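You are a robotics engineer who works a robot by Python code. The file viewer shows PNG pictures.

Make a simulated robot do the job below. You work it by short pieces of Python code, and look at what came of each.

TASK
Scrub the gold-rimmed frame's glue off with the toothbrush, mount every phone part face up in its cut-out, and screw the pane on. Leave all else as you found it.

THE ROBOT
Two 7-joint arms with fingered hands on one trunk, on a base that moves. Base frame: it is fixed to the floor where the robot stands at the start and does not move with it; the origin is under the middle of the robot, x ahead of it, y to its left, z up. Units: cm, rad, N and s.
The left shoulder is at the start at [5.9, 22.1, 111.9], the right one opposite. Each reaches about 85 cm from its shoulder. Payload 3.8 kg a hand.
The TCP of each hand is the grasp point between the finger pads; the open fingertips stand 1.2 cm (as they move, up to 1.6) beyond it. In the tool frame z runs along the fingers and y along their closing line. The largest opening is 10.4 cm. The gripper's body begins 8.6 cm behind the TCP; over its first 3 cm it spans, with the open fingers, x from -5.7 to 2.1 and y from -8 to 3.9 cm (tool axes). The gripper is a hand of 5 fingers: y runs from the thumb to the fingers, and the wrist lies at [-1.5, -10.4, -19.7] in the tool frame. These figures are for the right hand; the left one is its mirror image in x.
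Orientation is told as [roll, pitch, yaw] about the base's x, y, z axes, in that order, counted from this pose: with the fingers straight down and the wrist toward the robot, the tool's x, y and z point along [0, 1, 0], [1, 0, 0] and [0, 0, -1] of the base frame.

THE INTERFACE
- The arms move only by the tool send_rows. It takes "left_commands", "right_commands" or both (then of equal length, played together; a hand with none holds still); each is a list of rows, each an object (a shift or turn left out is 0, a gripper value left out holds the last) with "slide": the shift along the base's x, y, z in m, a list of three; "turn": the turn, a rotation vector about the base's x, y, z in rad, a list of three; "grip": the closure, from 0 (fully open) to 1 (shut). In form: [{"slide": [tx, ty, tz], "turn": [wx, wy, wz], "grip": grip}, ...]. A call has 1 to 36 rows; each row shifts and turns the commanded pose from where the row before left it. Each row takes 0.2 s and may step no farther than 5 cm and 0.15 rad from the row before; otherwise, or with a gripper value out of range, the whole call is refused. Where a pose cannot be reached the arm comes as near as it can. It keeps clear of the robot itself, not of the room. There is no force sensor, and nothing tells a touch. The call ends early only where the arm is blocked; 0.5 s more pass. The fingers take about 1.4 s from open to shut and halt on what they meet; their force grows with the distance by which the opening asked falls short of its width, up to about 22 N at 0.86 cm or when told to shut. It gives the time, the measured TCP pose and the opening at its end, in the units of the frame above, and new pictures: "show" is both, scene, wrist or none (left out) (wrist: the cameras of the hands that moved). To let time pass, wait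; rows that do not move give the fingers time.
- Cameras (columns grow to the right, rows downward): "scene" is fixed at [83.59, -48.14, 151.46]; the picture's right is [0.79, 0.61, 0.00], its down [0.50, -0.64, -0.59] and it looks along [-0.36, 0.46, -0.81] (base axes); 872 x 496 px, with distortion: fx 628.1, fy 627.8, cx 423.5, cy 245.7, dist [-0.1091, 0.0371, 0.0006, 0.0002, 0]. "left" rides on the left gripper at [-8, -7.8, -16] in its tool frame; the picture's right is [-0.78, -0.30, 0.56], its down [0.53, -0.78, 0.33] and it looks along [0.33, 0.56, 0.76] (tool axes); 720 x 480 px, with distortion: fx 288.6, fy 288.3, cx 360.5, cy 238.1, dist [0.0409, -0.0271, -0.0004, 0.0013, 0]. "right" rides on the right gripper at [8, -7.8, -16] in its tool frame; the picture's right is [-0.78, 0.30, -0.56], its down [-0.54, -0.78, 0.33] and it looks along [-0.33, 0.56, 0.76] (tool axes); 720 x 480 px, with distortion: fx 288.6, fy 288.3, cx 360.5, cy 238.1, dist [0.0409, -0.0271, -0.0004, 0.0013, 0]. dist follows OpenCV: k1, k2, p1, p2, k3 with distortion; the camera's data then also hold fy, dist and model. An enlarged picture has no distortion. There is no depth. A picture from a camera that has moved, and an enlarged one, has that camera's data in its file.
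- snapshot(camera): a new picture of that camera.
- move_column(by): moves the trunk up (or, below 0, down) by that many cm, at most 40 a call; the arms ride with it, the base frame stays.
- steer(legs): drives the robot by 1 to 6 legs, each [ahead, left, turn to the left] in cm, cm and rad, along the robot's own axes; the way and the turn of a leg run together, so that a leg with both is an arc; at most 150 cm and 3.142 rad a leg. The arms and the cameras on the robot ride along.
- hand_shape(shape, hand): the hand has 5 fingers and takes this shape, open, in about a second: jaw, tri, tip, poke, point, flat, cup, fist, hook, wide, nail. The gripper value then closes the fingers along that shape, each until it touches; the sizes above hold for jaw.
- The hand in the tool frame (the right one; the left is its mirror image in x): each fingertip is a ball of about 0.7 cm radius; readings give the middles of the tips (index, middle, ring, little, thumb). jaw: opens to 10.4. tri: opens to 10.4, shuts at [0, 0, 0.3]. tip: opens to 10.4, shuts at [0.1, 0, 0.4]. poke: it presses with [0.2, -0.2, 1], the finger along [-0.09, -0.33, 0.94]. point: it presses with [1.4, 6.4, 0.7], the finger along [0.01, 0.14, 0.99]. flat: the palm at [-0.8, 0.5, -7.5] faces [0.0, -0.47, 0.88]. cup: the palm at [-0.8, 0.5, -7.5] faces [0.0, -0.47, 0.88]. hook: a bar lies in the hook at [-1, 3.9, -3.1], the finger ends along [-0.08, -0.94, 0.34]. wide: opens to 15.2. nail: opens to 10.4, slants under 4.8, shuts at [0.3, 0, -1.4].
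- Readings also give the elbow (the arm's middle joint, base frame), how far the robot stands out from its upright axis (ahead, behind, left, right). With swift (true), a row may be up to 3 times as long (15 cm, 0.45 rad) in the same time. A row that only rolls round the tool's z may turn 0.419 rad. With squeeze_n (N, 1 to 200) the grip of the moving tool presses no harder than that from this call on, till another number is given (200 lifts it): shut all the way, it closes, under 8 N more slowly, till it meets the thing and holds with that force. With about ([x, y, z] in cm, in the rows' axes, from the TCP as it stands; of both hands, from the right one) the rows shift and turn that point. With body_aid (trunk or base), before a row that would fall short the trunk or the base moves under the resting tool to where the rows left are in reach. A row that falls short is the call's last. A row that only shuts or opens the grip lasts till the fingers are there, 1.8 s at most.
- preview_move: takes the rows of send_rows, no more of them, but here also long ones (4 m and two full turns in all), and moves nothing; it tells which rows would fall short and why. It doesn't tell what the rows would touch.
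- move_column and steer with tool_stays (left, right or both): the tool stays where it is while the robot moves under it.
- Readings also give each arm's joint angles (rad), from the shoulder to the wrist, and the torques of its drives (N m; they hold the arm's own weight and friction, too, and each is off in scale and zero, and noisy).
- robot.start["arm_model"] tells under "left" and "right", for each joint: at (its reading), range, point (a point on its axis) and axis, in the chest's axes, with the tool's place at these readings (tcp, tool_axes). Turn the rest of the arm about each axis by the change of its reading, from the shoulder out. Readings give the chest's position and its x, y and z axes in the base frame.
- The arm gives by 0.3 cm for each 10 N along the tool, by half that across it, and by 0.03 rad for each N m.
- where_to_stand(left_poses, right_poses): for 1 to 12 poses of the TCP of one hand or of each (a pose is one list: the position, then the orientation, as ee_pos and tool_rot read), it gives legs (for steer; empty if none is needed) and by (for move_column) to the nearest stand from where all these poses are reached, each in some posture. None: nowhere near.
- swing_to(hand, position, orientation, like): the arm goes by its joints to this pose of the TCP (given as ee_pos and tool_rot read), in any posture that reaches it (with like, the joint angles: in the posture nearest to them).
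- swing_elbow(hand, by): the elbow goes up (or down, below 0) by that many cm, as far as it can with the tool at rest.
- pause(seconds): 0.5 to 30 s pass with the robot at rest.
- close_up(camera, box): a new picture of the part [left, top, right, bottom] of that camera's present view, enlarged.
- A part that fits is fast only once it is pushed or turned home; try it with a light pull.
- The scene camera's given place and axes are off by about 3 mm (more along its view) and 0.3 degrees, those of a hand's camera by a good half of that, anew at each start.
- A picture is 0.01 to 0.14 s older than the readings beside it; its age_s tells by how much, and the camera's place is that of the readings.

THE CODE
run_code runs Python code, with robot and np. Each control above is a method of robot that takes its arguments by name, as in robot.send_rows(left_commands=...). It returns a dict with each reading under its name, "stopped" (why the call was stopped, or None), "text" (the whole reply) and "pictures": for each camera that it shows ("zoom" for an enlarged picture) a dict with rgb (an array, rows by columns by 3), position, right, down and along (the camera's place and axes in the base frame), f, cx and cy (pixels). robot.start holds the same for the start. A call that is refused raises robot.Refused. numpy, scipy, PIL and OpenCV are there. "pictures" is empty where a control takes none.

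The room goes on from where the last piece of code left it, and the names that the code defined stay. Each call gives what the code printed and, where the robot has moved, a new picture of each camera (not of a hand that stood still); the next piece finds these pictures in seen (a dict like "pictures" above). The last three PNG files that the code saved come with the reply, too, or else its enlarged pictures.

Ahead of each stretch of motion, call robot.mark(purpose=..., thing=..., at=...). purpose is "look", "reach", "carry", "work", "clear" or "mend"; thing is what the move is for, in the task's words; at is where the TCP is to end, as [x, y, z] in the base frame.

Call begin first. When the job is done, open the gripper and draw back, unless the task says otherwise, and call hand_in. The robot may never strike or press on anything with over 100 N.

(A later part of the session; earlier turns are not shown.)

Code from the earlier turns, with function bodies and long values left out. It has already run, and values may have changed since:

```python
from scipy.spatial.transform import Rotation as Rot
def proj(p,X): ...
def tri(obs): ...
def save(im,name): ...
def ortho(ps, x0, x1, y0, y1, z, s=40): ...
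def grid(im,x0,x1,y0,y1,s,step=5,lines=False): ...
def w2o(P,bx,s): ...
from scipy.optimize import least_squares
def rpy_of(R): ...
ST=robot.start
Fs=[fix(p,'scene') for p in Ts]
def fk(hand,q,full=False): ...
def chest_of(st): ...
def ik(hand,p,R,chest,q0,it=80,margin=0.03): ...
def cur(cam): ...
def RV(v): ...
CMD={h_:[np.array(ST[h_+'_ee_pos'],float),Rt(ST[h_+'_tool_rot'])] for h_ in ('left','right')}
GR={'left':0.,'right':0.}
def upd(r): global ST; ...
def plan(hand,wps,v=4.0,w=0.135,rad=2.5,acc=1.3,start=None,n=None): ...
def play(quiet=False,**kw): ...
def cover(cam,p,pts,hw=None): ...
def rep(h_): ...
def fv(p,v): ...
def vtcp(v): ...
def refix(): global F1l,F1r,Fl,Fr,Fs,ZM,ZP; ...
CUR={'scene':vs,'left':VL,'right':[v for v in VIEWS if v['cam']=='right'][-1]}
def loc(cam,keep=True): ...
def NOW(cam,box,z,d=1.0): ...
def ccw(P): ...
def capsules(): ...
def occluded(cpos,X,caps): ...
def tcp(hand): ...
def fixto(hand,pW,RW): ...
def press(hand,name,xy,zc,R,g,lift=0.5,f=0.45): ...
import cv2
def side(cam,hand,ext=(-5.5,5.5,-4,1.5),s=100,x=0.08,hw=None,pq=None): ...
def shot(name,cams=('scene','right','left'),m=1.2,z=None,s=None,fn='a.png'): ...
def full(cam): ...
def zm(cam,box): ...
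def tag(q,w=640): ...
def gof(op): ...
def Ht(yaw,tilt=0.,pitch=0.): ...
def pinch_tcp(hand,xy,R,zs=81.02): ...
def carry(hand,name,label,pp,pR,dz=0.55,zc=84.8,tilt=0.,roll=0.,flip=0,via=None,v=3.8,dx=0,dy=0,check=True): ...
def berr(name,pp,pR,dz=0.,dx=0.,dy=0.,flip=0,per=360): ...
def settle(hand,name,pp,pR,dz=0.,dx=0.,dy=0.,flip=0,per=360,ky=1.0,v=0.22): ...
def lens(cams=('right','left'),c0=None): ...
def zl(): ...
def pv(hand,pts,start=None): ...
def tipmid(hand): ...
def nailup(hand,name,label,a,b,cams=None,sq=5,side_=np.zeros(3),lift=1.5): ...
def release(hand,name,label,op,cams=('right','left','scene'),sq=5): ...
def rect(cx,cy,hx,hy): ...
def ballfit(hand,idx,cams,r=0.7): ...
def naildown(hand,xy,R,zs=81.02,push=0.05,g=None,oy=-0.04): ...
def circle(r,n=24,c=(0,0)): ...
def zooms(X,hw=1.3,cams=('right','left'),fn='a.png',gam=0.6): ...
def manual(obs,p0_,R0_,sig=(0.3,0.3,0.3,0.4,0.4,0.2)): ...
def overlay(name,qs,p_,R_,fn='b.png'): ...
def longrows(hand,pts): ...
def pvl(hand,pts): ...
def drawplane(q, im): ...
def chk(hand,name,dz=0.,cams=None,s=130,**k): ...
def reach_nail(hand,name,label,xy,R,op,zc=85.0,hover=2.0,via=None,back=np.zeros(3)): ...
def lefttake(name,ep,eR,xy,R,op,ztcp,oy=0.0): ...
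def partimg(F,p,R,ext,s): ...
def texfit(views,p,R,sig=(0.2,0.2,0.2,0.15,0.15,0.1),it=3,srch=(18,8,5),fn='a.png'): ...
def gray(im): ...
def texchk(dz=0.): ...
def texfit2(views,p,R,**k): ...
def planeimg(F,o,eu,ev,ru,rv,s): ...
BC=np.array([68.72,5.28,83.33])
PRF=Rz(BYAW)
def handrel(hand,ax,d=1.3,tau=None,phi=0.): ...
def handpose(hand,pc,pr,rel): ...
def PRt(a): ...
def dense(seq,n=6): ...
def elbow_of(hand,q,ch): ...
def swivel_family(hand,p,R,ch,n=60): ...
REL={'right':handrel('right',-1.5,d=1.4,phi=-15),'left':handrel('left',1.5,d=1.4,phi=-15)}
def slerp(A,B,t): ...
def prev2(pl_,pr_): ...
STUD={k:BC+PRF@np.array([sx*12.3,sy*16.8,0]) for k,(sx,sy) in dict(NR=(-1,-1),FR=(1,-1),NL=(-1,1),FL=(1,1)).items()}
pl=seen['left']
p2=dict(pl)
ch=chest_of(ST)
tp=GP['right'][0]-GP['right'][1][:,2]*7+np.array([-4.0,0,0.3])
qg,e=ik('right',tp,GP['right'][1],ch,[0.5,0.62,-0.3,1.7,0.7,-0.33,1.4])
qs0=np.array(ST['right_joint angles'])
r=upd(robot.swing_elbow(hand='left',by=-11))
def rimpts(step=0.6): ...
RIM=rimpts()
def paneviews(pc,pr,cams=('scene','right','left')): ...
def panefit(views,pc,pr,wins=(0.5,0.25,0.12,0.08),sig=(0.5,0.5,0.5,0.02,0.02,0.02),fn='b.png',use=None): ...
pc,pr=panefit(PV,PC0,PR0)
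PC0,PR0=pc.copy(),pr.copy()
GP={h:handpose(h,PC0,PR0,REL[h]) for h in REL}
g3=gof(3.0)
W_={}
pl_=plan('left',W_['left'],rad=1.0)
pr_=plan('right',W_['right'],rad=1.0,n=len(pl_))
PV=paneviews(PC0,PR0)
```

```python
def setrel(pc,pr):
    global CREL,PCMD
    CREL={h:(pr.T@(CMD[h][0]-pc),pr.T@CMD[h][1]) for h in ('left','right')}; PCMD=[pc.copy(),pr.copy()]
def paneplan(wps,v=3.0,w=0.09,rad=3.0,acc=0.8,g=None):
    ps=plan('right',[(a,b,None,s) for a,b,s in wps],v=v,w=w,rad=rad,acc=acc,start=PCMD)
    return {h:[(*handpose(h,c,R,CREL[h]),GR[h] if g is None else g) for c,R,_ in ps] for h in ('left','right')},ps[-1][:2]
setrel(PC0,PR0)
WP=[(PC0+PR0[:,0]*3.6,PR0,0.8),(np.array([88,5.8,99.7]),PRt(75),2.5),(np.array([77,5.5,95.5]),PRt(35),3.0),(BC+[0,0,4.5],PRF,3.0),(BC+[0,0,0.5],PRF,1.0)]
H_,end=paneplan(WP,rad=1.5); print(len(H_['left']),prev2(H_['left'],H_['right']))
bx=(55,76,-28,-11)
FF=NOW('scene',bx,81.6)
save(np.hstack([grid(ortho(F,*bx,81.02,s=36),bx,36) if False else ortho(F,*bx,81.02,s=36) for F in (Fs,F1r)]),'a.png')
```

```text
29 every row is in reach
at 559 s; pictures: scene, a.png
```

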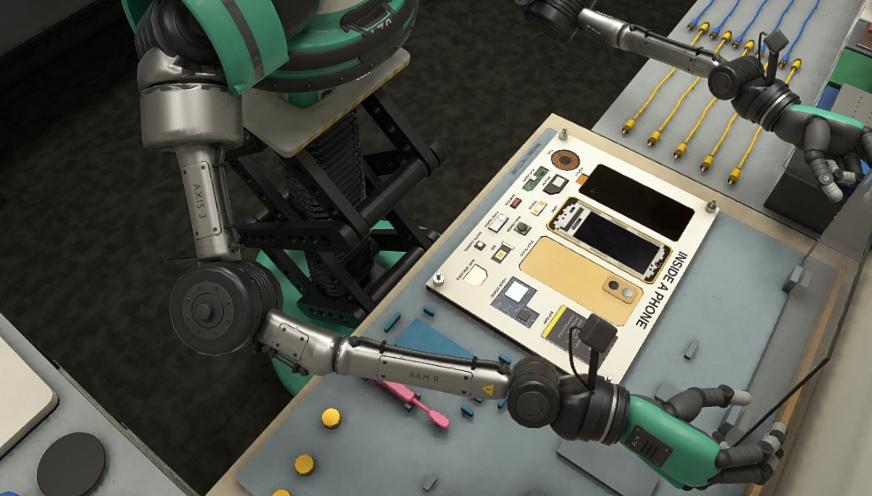

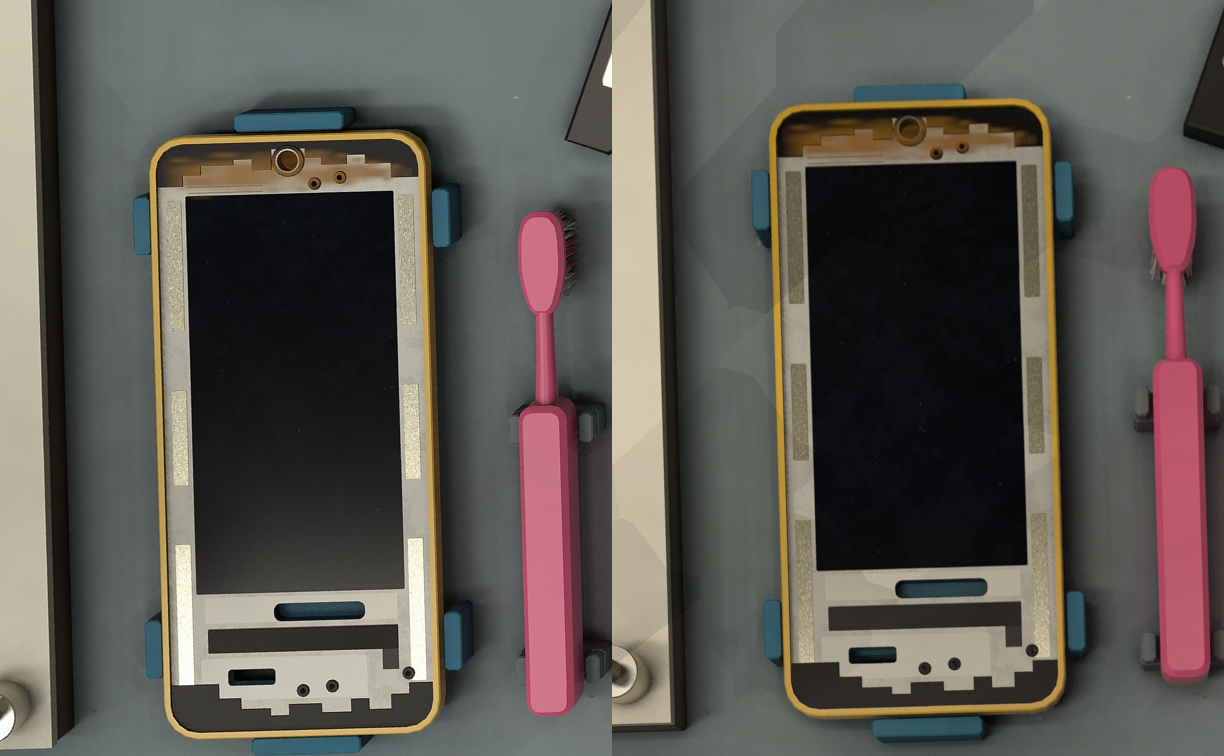

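```python
tq0={h:np.array(ST[h+'_joint torques']) for h in ('left','right')}
play(left=[(*CMD['left'],1.0)],right=[(*CMD['right'],1.0)],squeeze_n=16)
for h in ('left','right'): print(h,ST[h+'_fingertips'],np.round(np.array(ST[h+'_joint torques'])-tq0[h],1))
def panenow(pc,pr,cams=('scene','right','left'),**k):
    loc('left'); loc('right')
    PV=paneviews(pc,pr,cams); c,R=panefit(PV,pc,pr,**k)
    for h in ('right','left'):
        pt,Qt=vtcp(CUR[h]); print('  ',h,'tips',np.round([(R.T@(pt+Qt@np.array(t)-c)) for t in np.array(ST[h+'_fingertips'])[[0,1,4]]],2).tolist())
    return c,R
c1,R1=panenow(PC0,PR0)
save(np.hstack([zm(h,[250,170,490,400])['rgb'][:482,:720] for h in ('left','right')]),'a.png')
```

```text
left t 561.2 pos [94.48 22.64 96.15] err [-0.09 -0.27  0.07] [ 0.003  0.004 -0.005] open 0.34 q [ 0.71  0.56 -0.38  1.48  0.82 -0.3   1.18] elb [43.05, 39.85, 91.62] tau [14.76, 6.41, 6.41, 4.51, 0.01, 1.34, -0.24]
right t 561.2 pos [ 95.58 -10.76  93.24] err [-0.07  0.09  0.14] [0.005 0.004 0.005] open 0.11 q [ 0.91  0.64 -0.79  1.36  0.18 -0.12  2.05] elb [45.7, -34.57, 95.11] tau [17.18, 2.18, 8.86, 4.06, 0.05, 1.33, -0.1]
left [[-0.82, 0.64, 0.27], [0.92, 0.68, 0.26], [2.33, -0.77, -5.99], [3.68, -0.8, -6.61], [0.03, -0.68, 0.2]] [ 1.1  0.7  0.5 -1.3 -0.2  0.2 -0. ]
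right [[0.86, 0.61, 0.35], [-0.9, 0.57, 0.35], [-2.51, -0.71, -6.19], [-3.62, -0.8, -6.81], [0.01, -0.88, 0.13]] [-0.2  0.5 -0.8 -0.2  0.   0.  -0. ]
left no labels
  left tcp [94.46 22.74 96.16] vs cmd [-0.11 -0.16  0.08] dn [0. 0. 0. 0. 0. 0.]
right no labels
  right tcp [ 95.56 -10.77  93.22] vs cmd [-0.08  0.07  0.11] dn [0. 0. 0. 0. 0. 0.]
pane [95.116  6.067 94.513] d [-0.186  0.032 -0.007] [ 0.08 -0.99 -0.04] sd [0.003 0.005 0.003] [0.02 0.02 0.01]
   view 0  near n33 0.045±0.009 far n21 0.007±0.026 right n21 0.012±0.007 left n8 0.052±0.014
   view 1  near n29 -0.075±0.005 far n25 0.006±0.009 right n21 0.002±0.006 left n12 -0.030±0.018
   view 2  near n23 -0.009±0.005 far n34 0.006±0.007 right n20 0.011±0.013 left n17 -0.008±0.013
   right tips [[-0.46, -16.66, -0.62], [-2.17, -17.09, -0.56], [-1.42, -16.28, 0.77]]
   left tips [[2.46, 16.59, -0.6], [0.79, 17.07, -0.59], [1.49, 16.18, 0.57]]
at 561 s; pictures: scene, right, left, a.png
```

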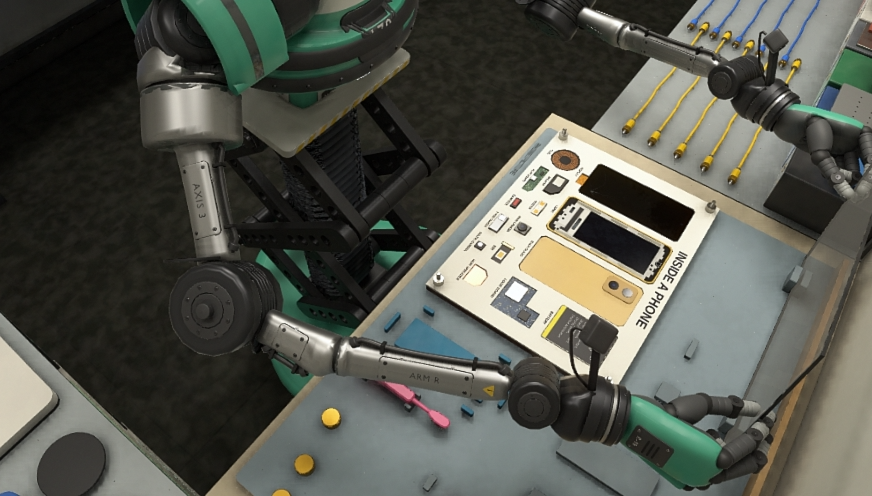

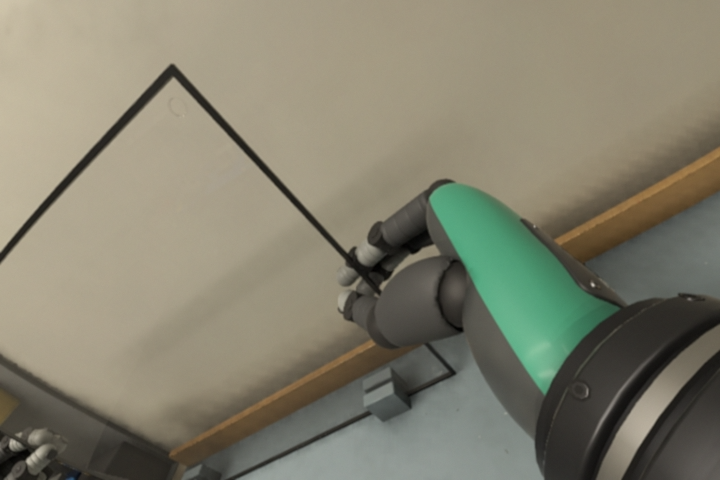

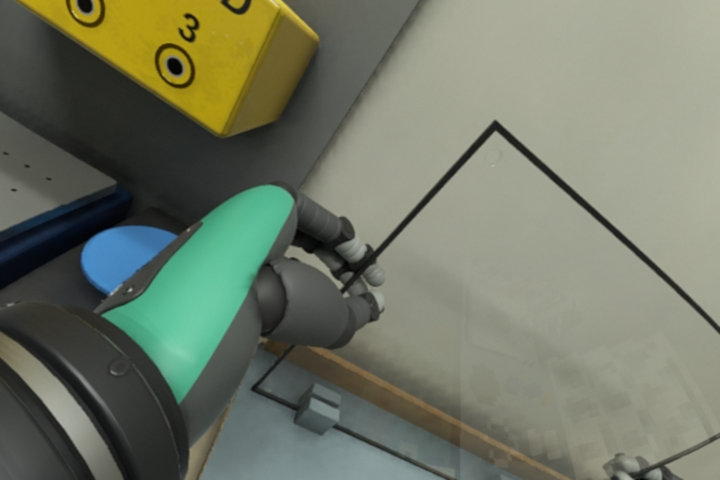

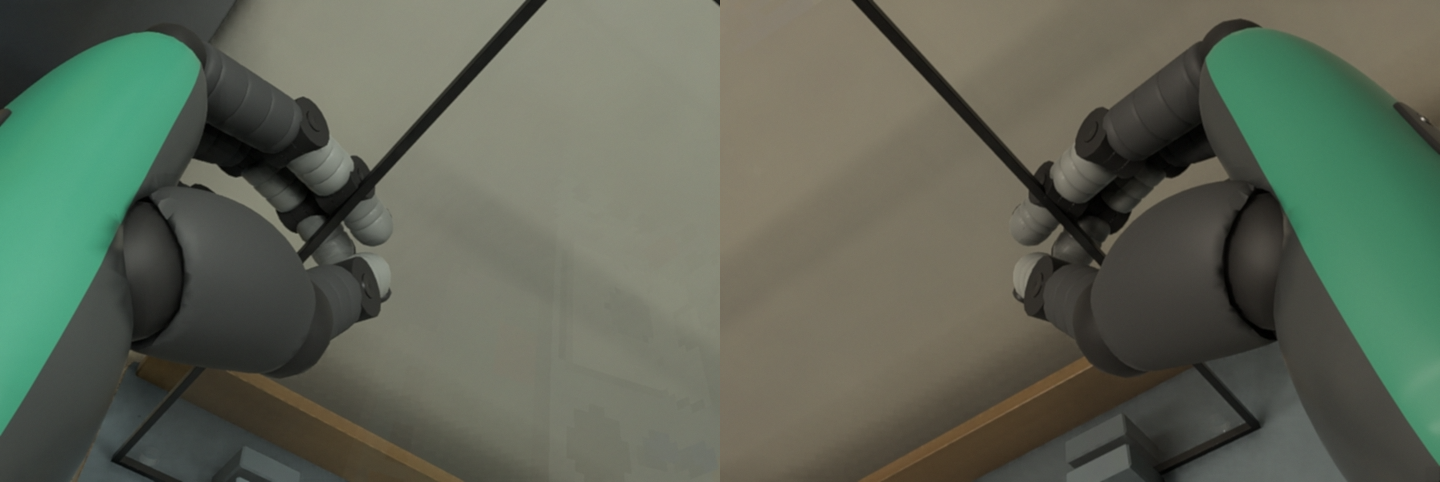

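```python
def panego(wps,quiet=False,**k):
    global PCMD
    H_,end=paneplan(wps,**k); t=prev2(H_['left'],H_['right']); print(len(H_['left']),t)
    if 'fall short' in t: return False
    play(left=H_['left'],right=H_['right'],quiet=quiet); PCMD=[end[0].copy(),end[1].copy()]; return True
setrel(c1,R1)
robot.mark(purpose='carry',thing='pane',at=[68.0,-11.4,84.2])
panego([(c1+PR0[:,0]*3.7+[0.08,0,0],R1,0.7)],acc=0.4)
for h in ('left','right'): print(h,np.round(np.array(ST[h+'_joint torques'])-tq0[h],1))
c2,R2=panenow(*PCMD)
save(np.hstack([zm(h,[250,170,490,400])['rgb'][:482,:720] for h in ('left','right')]),'a.png')
```

```text
7 every row is in reach
left t 563.1 pos [94.69 22.64 99.72] err [ 0.15 -0.26 -0.06] [ 0.002  0.002 -0.005] open 0.26 q [ 0.74  0.55 -0.34  1.52  0.78 -0.4   1.22] elb [43.49, 40.04, 92.04] tau [15.11, 6.15, 7.64, 5.97, -0.01, 1.66, -0.09]
right t 563.1 pos [ 95.47 -10.79  96.73] err [-0.14  0.06 -0.07] [0.004 0.002 0.003] open 0.1 q [ 0.97  0.69 -0.82  1.43  0.24 -0.19  2.05] elb [46.01, -35.86, 96.61] tau [18.63, 2.14, 12.64, 3.63, -0.15, 1.0, 0.03]
left [ 1.5  0.4  1.8  0.2 -0.2  0.5  0.1]
right [ 1.2  0.4  3.  -0.7 -0.2 -0.3  0.1]
left no labels
  left tcp [94.69 22.68 99.76] vs cmd [ 0.15 -0.23 -0.02] dn [0. 0. 0. 0. 0. 0.]
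right no labels
  right tcp [ 95.43 -10.71  96.66] vs cmd [-0.18  0.13 -0.14] dn [0. 0. 0. 0. 0. 0.]
pane [94.77   6.186 97.804] d [-0.313  0.12  -0.407] [ 0.32 -0.49 -0.06] sd [0.012 0.021 0.006] [0.04 0.06 0.05]
   view 0  near n6 0.006±0.056 far n7 0.007±0.043 right n1 0.042±0.000
   view 1  right n1 -0.045±0.000 left n3 -0.041±0.062
   view 2  far n32 0.000±0.001 left n5 0.013±0.046
   right tips [[-0.3, -16.62, -0.54], [-1.92, -17.14, -0.76], [-1.31, -16.34, 0.53]]
   left tips [[2.56, 16.4, -1.08], [1.1, 16.91, -1.4], [1.48, 16.03, 0.04]]
at 563 s; pictures: scene, right, left, a.png
```

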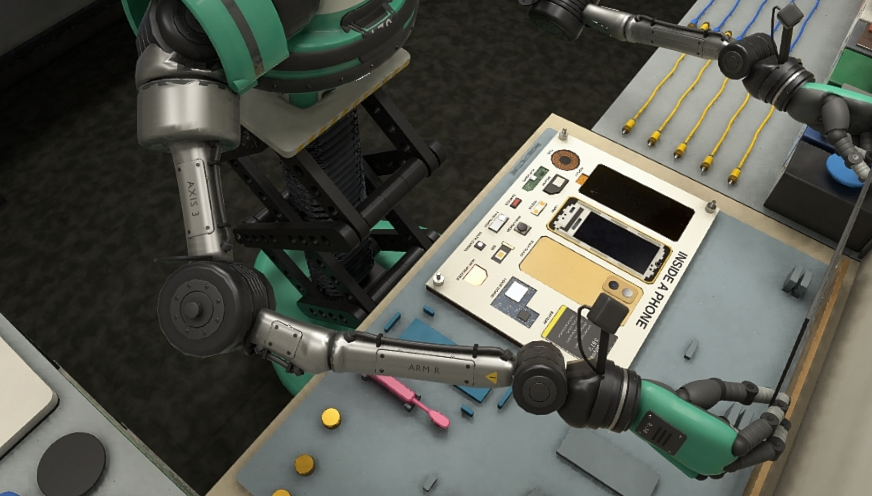

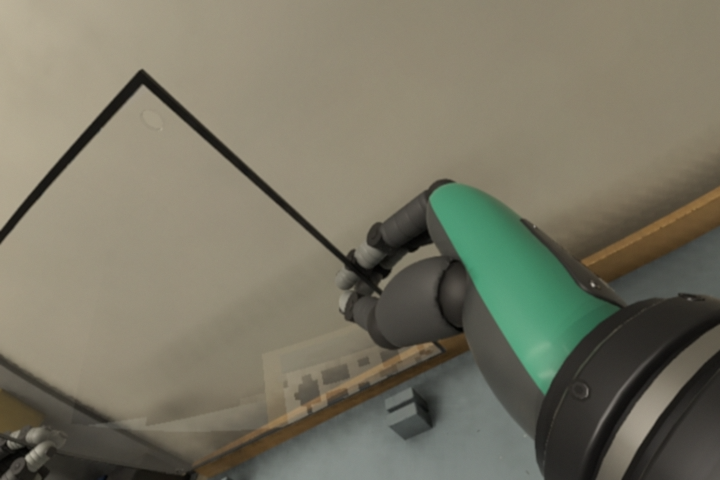

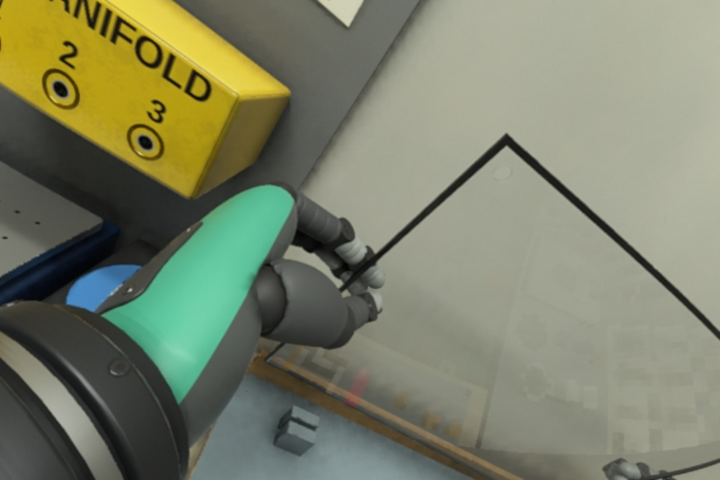

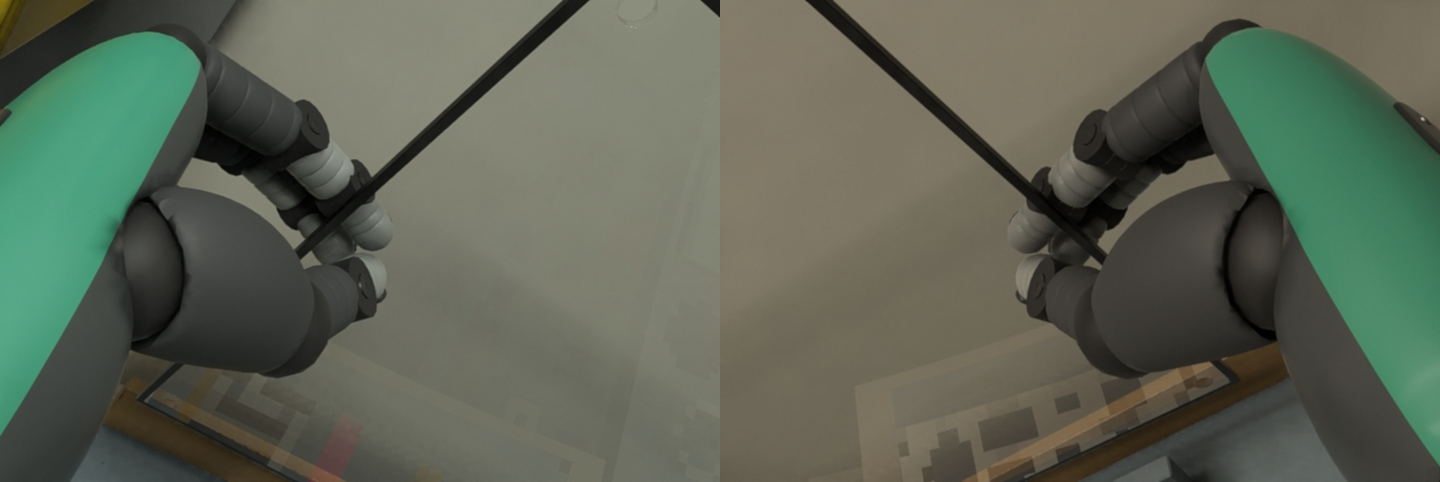

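```python
pl=seen['left']; prr=seen['right']
def corners(c,R): return np.array([c+R@np.array([sx*13.5,sy*18,0]) for sx,sy in ((1,1),(1,-1),(-1,1),(-1,-1))])
def guess(obs,c,R):
    def res(x):
        C=corners(c+x[:3],RV(x[3:])@R); return np.r_[np.concatenate([proj(q,C[k:k+1])[0]-np.array(uv) for q,k,uv in obs])/2,x/np.array([.4,.4,.4,.02,1,.02])]
    x=least_squares(res,np.zeros(6)).x; print(x[:3].round(2),np.degrees(x[3:]).round(1)); return c+x[:3],RV(x[3:])@R
cg,Rg=guess([(pl,0,(506,133)),(pl,2,(265,361)),(prr,1,(142,69)),(prr,3,(445,351))],*PCMD)
c2,R2=panenow(cg,Rg)
print(corners(c2,R2).round(1)); print(np.degrees(Rot.from_matrix(R2@R1.T).as_rotvec()))
for h in ('left','right'): print(h,ST[h+'_fingertips'],ST[h+'_opening'])
save(seen['scene']['rgb'],'a.png')
```

```text
[ 0.16  0.03 -0.05] [ 0.6 -9.8 -1.6]
left no labels
  left tcp [94.69 22.68 99.76] vs cmd [ 0.15 -0.23 -0.02] dn [0. 0. 0. 0. 0. 0.]
right no labels
  right tcp [ 95.43 -10.71  96.66] vs cmd [-0.18  0.13 -0.14] dn [0. 0. 0. 0. 0. 0.]
pane [95.174  6.098 97.963] d [-0.066 -0.    -0.202] [-0.3  -0.91  0.21] sd [0.004 0.008 0.004] [0.02 0.02 0.02]
   view 0  far n11 0.057±0.010 right n21 0.027±0.004
   view 1  near n33 0.001±0.048 far n17 0.014±0.018 right n21 -0.037±0.016 left n11 -0.017±0.013
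   view 2  near n31 0.017±0.031 far n27 -0.027±0.032 right n18 0.037±0.006 left n19 0.032±0.017
   right tips [[-0.58, -16.51, -0.39], [-2.22, -17.02, -0.33], [-1.38, -16.25, 0.85]]
   left tips [[2.4, 16.5, -0.75], [0.91, 17.02, -0.79], [1.53, 16.11, 0.54]]
[[ 91.9  24.  111.1]
 [ 92.1 -12.  111. ]
 [ 98.2  24.2  84.9]
 [ 98.4 -11.8  84.8]]
[  0.32752762 -10.74450774  -1.3314929 ]
left [[-0.74, 0.54, 0.24], [0.79, 0.91, 0.33], [2.4, -0.48, -6.49], [3.67, -0.55, -7.08], [0.24, -0.72, 0.19]] 0.26
right [[0.82, 0.27, 0.28], [-0.88, 0.53, 0.35], [-2.47, -0.39, -6.48], [-3.73, -0.57, -7.09], [-0.11, -0.9, 0.17]] 0.1
at 563 s; pictures: a.png
```

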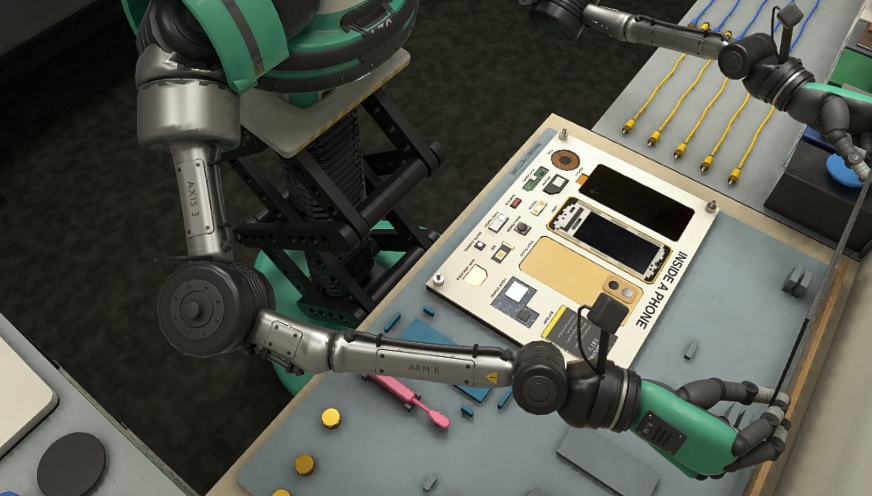

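```python
setrel(c2,R2)
ok=panego([(np.array([93.3,6.0,99.7]),PRt(96),1.5),(np.array([87,5.8,99.7]),PRt(72),2.5),(np.array([77,5.5,95.5]),PRt(35),2.8),(BC+[0,0,6.0],PRF,2.5)],rad=3.0,w=0.08,acc=0.5)
if ok:
    for h in ('left','right'): print(h,ST[h+'_fingertips'])
save(seen['scene']['rgb'],'a.png') if not ok else None
```

```text
28 every row is in reach
left t 569.2 pos [70.2  21.87 89.52] err [ 0.11 -0.27  0.07] [-0.004  0.004 -0.001] open 0.29 q [ 1.16  0.87 -0.85  1.57  1.64 -1.86  2.01] elb [46.1, 46.06, 101.98] tau [13.9, 5.03, 8.0, 1.43, 0.25, -0.22, -0.16]
right t 569.2 pos [ 67.98 -11.74  89.31] err [-0.05 -0.04  0.06] [0.006 0.001 0.001] open 0.14 q [ 1.47  0.97 -1.33  1.67  1.89 -1.6   2.  ] elb [46.28, -41.09, 107.37] tau [16.62, 0.7, 11.31, 1.56, 0.41, -0.44, 0.06]
left [[-0.75, 0.72, 0.28], [0.88, 0.91, 0.35], [2.4, -0.48, -6.49], [3.67, -0.55, -7.08], [0.01, -0.62, 0.19]]
right [[0.9, 0.5, 0.38], [-0.88, 0.57, 0.24], [-2.47, -0.39, -6.48], [-3.73, -0.57, -7.09], [0.07, -0.8, 0.14]]
at 569 s; pictures: scene, right, left
```

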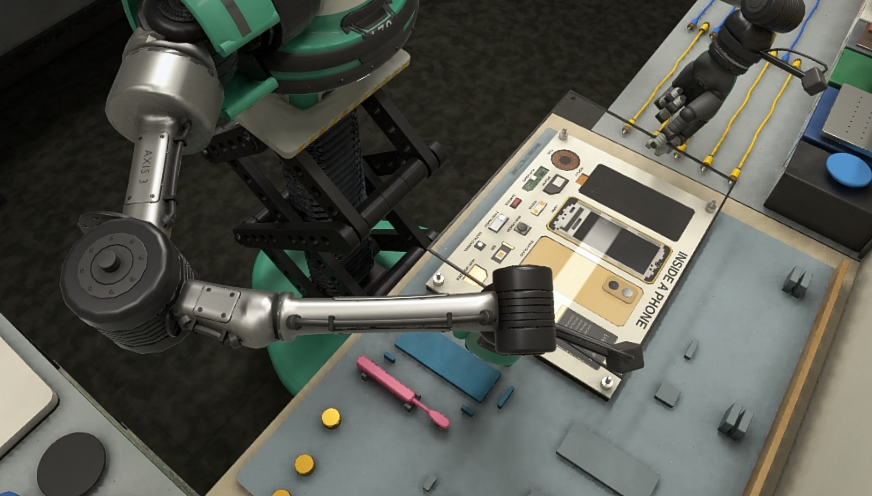

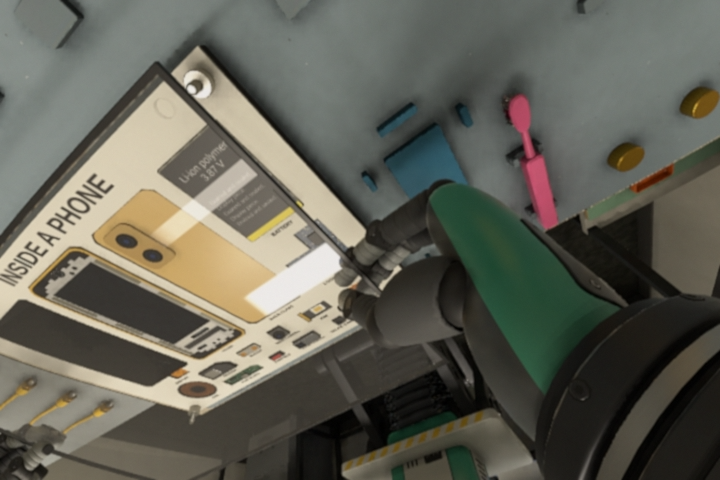

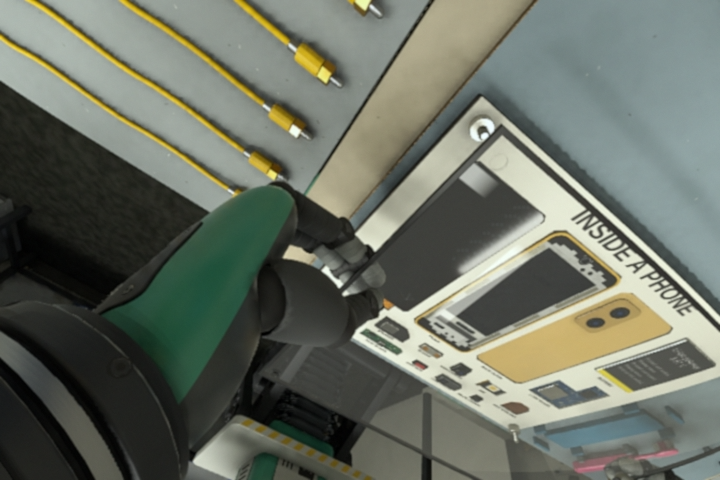

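```python
pl=seen['left']; prr=seen['right']; ps=seen['scene']
cg,Rg=guess([(pl,0,(501,123)),(prr,1,(157,61)),(ps,2,(571,90))],*PCMD)
c3,R3=panenow(cg,Rg)
def perr2(c,R,dz=0.):
    print('to go',(BC+[0,0,dz]-c).round(3),'rot',np.degrees(Rot.from_matrix(PRF@R.T).as_rotvec()).round(2))
    for k,(sx,sy) in dict(NR=(-1,-1),FR=(1,-1),NL=(-1,1),FL=(1,1)).items():
        hb=c+R@np.array([sx*12.3,sy*16.8,-0.15]); print('   ',k,'hole - stud',(hb-STUD[k])[:2].round(3),'bottom z %.2f'%hb[2])
perr2(c3,R3)
save(seen['scene']['rgb'],'a.png')
```

```text
[ 0.38 -0.01 -0.47] [-0.6  6.2 -0.6]
left 10 labels, mean off [-0.091 -0.213  0.   ] sd [0.046 0.076 0.   ]
  left tcp [70.1  22.02 89.44] vs cmd [ 0.01 -0.12 -0.01] dn [-0.068 -0.012  0.149  0.001 -0.001  0.   ]
right 13 labels, mean off [ 0.012 -0.109  0.   ] sd [0.057 0.04  0.   ]
  right tcp [ 67.98 -11.59  89.22] vs cmd [-0.06  0.11 -0.03] dn [-0.072  0.015 -0.022 -0.     0.    -0.   ]
pane [68.868  5.3   89.214] d [-0.231  0.026  0.356] [ 1.09 -0.92  0.47] sd [0.002 0.004 0.003] [0.01 0.02 0.01]
   view 0  near n1 -0.079±0.000 far n51 -0.002±0.004 right n6 0.002±0.005 left n28 -0.041±0.013
   view 1  near n10 -0.000±0.012 far n18 0.008±0.007 right n22 0.017±0.007 left n25 0.020±0.005
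   view 2  near n21 -0.008±0.004 far n30 -0.000±0.005 right n13 0.001±0.009 left n17 -0.002±0.006
   right tips [[-0.57, -16.56, -0.63], [-2.24, -17.18, -0.44], [-1.36, -16.32, 0.69]]
   left tips [[2.34, 16.65, -0.66], [0.77, 17.12, -0.66], [1.58, 16.2, 0.61]]
to go [-0.148 -0.02  -5.884] rot [-0.51 -5.24  0.06]
    NR hole - stud [0.159 0.029] bottom z 89.99
    FR hole - stud [0.057 0.014] bottom z 87.75
    NL hole - stud [0.212 0.029] bottom z 90.38
    FL hole - stud [0.11  0.013] bottom z 88.14
at 569 s; pictures: a.png
```

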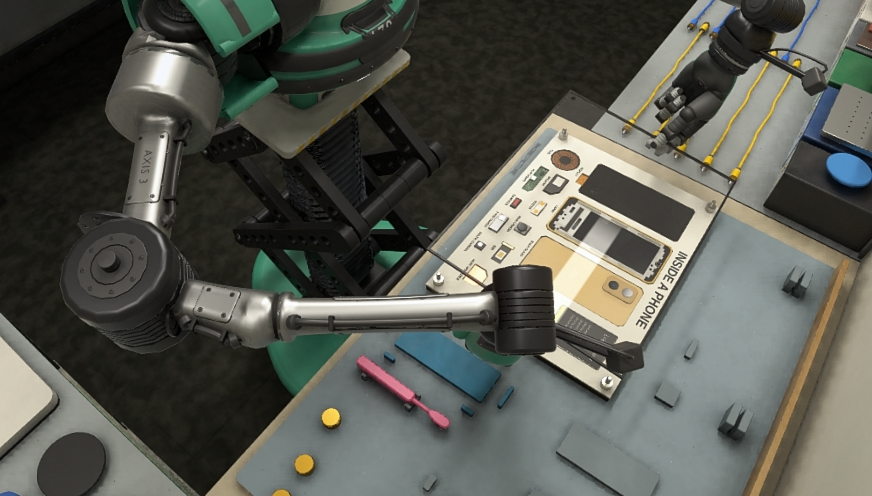

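```python
setrel(c3,R3)
RT2=PRt(-2.0); tg=BC+[0,0,85.25-83.33]
panego([(tg+[0,0,1.2],RT2,1.2),(tg,RT2,0.4)],rad=0.5,acc=0.4,w=0.04)
for h in ('left','right'): print(h,ST[h+'_fingertips'])
c4,R4=panenow(*PCMD,wins=(0.5,0.25,0.12,0.08)); perr2(c4,R4)
def holeshot(c,R,fn='a.png',s=130,r=1.45):
    rows=[]
    for k,cams in (('FL',('left','scene')),('FR',('right','scene')),('NL',('scene',)),('NR',('scene',))):
        sx,sy=dict(NR=(-1,-1),FR=(1,-1),NL=(-1,1),FL=(1,1))[k]
        hb=c+R@np.array([sx*12.3,sy*16.8,0.15]); bx=(hb[0]-r,hb[0]+r,hb[1]-r,hb[1]+r)
        for cam in cams:
            try:
                F=NOW(cam,bx,hb[2],0.7); im=np.clip(255*(ortho(F,*bx,hb[2],s=s)/255.)**0.8,0,255).astype(np.uint8).copy(); cp=F[0]['position']
                t_=np.linspace(0,6.283,30)
                for cen,rr,col in ((hb,0.39,(255,0,0)),(hb-0.3*R[:,2],0.39,(255,255,0)),(np.array([*STUD[k][:2],84.3]),0.2,(0,255,0))):
                    W=np.c_[cen[0]+rr*np.cos(t_),cen[1]+rr*np.sin(t_),np.full(30,cen[2])]; W=cp+(W-cp)*((hb[2]-cp[2])/(W[:,2]-cp[2]))[:,None]
                    for uv in w2o(W,bx,s): cv2.circle(im,(int(round(uv[0])),int(round(uv[1]))),1,col,-1)
                cv2.putText(im,k+' '+cam,(5,18),0,0.6,(255,0,255),2)
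            except Exception as e: im=np.zeros((int(2*r*s),int(2*r*s),3),np.uint8)
            n_=int(2*r*s)-1; rows.append(im[:n_,:n_])
    save(np.vstack([np.hstack(rows[:3]),np.hstack(rows[3:])]),fn)
holeshot(c4,R4)
```

```text
9 every row is in reach
left t 571.5 pos [69.91 21.83 85.43] err [ 0.   -0.29  0.04] [-0.003  0.006  0.003] open 0.28 q [ 1.08  0.91 -0.88  1.61  1.59 -1.73  1.96] elb [44.45, 47.11, 101.22] tau [14.15, 5.35, 8.23, 1.41, 0.23, -0.17, -0.1]
right t 571.5 pos [ 67.86 -11.62  85.49] err [-0.04  0.1   0.08] [ 0.007 -0.001 -0.002] open 0.24 q [ 1.4   0.99 -1.35  1.7   1.8  -1.49  1.98] elb [45.62, -41.55, 106.19] tau [16.14, 1.53, 11.09, 1.73, 0.28, -0.57, 0.04]
left [[-0.88, 0.74, 0.29], [0.96, 0.77, 0.46], [2.4, -0.48, -6.49], [3.67, -0.55, -7.08], [0.01, -0.62, 0.19]]
right [[0.9, 0.5, 0.38], [-1.3, 0.54, 0.28], [-2.47, -0.39, -6.48], [-3.73, -0.57, -7.09], [0.03, -0.87, 0.24]]
left 12 labels, mean off [-0.226 -0.395  0.   ] sd [0.13  0.131 0.   ]
  left tcp [69.96 22.11 85.44] vs cmd [ 0.05 -0.02  0.06] dn [-0.051 -0.15   0.001  0.001 -0.001  0.   ]
right 11 labels, mean off [-0.039 -0.037  0.   ] sd [0.011 0.031 0.   ]
  right tcp [ 67.87 -11.49  85.45] vs cmd [-0.03  0.23  0.05] dn [-0.08   0.005  0.028 -0.     0.    -0.   ]
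pane [68.689  5.362 85.34 ] d [-0.031  0.082  0.09 ] [ 0.    2.07 -0.28] sd [0.003 0.004 0.003] [0.01 0.02 0.01]
   view 0  near n56 -0.042±0.011 far n56 0.001±0.016 right n8 0.005±0.012 left n30 -0.017±0.018
   view 1  near n1 -0.003±0.000 far n23 0.015±0.002 right n23 0.015±0.019 left n25 0.017±0.014
   view 2  near n17 -0.000±0.006 far n32 0.023±0.002 right n16 -0.005±0.015 left n17 -0.011±0.014
   right tips [[-0.41, -16.53, -0.64], [-2.5, -17.22, -0.47], [-1.32, -16.18, 0.66]]
   left tips [[2.48, 16.65, -0.65], [0.66, 16.99, -0.61], [1.55, 16.23, 0.63]]
to go [ 0.031 -0.082 -2.01 ] rot [ 0.05 -4.07  0.28]
    NR hole - stud [-0.095  0.14 ] bottom z 86.05
    FR hole - stud [-0.154  0.019] bottom z 84.30
    NL hole - stud [0.071 0.145] bottom z 86.08
    FL hole - stud [0.012 0.023] bottom z 84.33
at 571 s; pictures: scene, right, left, a.png
```

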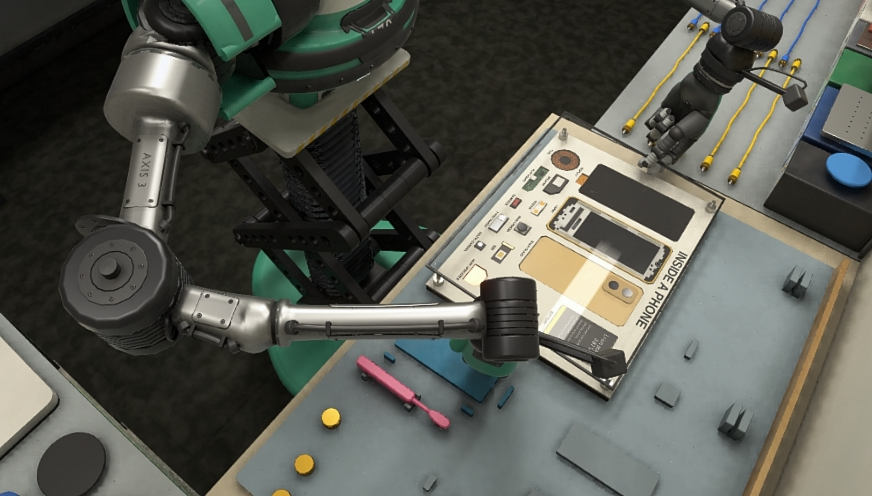

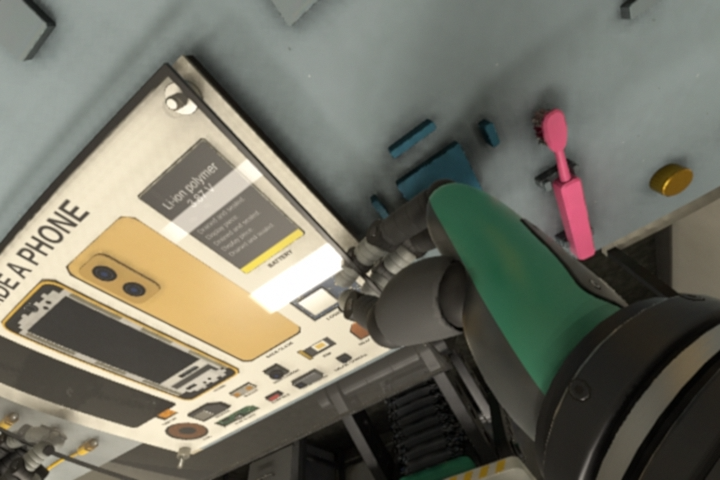

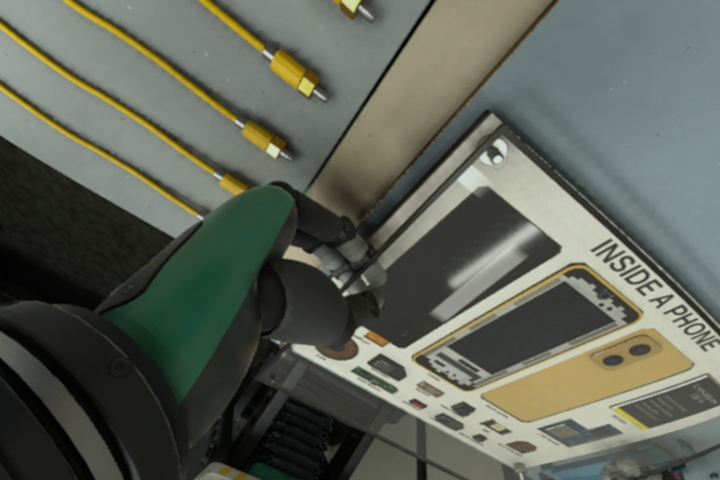

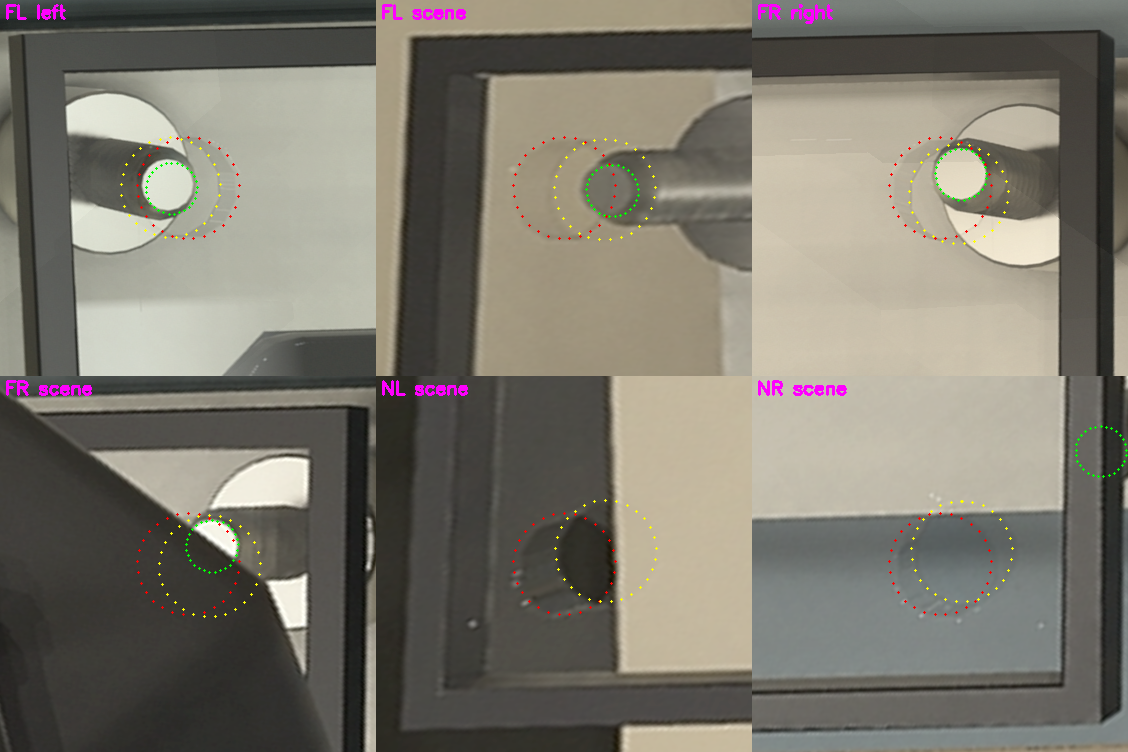

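```python
setrel(c4,R4)
RT4=PRt(-4.0); tg=BC+[0.04,0,85.34-83.33]
tq0={h:np.array(ST[h+'_joint torques']) for h in ('left','right')}
panego([(tg+[0,0,0.0],RT4,0.12),(tg+[-0.01,0,-0.55],PRt(-2.7),0.2)],rad=0.05,acc=0.2,w=0.03)
for h in ('left','right'): print(h,ST[h+'_fingertips'],np.round(np.array(ST[h+'_joint torques'])-tq0[h],1))
c5,R5=panenow(PCMD[0],PRt(-3.3),wins=(0.4,0.25,0.12,0.08)); perr2(c5,R5)
holeshot(c5,R5)
```

```text
6 every row is in reach
left t 572.9 pos [69.98 22.01 84.92] err [ 0.09 -0.04  0.06] [-0.006  0.006 -0.004] open 0.28 q [ 1.06  0.92 -0.88  1.63  1.58 -1.7   1.96] elb [44.05, 47.19, 101.22] tau [13.14, 6.81, 8.64, 1.85, 0.28, -0.08, -0.11]
right t 572.9 pos [ 68.09 -11.77  84.76] err [ 0.04  0.03 -0.08] [ 0.005  0.003 -0.002] open 0.22 q [ 1.39  0.99 -1.35  1.71  1.78 -1.47  1.97] elb [45.37, -41.91, 106.3] tau [15.36, 1.69, 11.54, 1.65, 0.23, -0.36, 0.08]
left [[-0.88, 0.74, 0.29], [0.96, 0.77, 0.46], [2.4, -0.48, -6.49], [3.67, -0.55, -7.08], [0.01, -0.62, 0.19]] [-1.   1.5  0.4  0.4  0.1  0.1 -0. ]
right [[0.93, 0.45, 0.29], [-1.09, 0.58, 0.36], [-2.47, -0.39, -6.48], [-3.73, -0.57, -7.09], [-0.09, -0.93, 0.19]] [-0.8  0.2  0.4 -0.1 -0.1  0.2  0. ]
left 13 labels, mean off [ 0.058 -0.063  0.   ] sd [0.018 0.032 0.   ]
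  left tcp [69.91 21.99 84.94] vs cmd [ 0.03 -0.06  0.08] dn [-0.026  0.046  0.021  0.001 -0.001 -0.   ]
right 10 labels, mean off [-0.046 -0.082  0.   ] sd [0.021 0.026 0.   ]
  right tcp [ 68.04 -11.61  84.87] vs cmd [-0.01  0.19  0.02] dn [-0.11   0.105  0.016 -0.     0.     0.   ]
pane [68.773  5.232 84.791] d [ 0.023 -0.048  0.001] [ 0.07 -0.82  0.07] sd [0.003 0.005 0.003] [0.01 0.02 0.02]
   view 0  near n31 -0.090±0.013 far n57 0.009±0.017 right n10 0.060±0.020 left n27 -0.007±0.067
   view 1  near n1 -0.006±0.000 far n21 0.030±0.023 right n23 -0.001±0.017 left n25 0.006±0.015
   view 2  near n17 0.008±0.004 far n31 0.002±0.002 right n17 0.010±0.027 left n17 -0.014±0.014
   right tips [[-0.38, -16.56, -0.57], [-2.33, -17.1, -0.56], [-1.44, -16.2, 0.74]]
   left tips [[2.45, 16.65, -0.65], [0.63, 17.0, -0.61], [1.53, 16.23, 0.63]]
to go [-0.053  0.048 -1.461] rot [ 0.02 -2.48 -0.07]
    NR hole - stud [ 0.079 -0.063] bottom z 85.16
    FR hole - stud [ 0.055 -0.033] bottom z 84.10
    NL hole - stud [ 0.039 -0.064] bottom z 85.19
    FL hole - stud [ 0.015 -0.034] bottom z 84.12
at 573 s; pictures: scene, right, left, a.png
```

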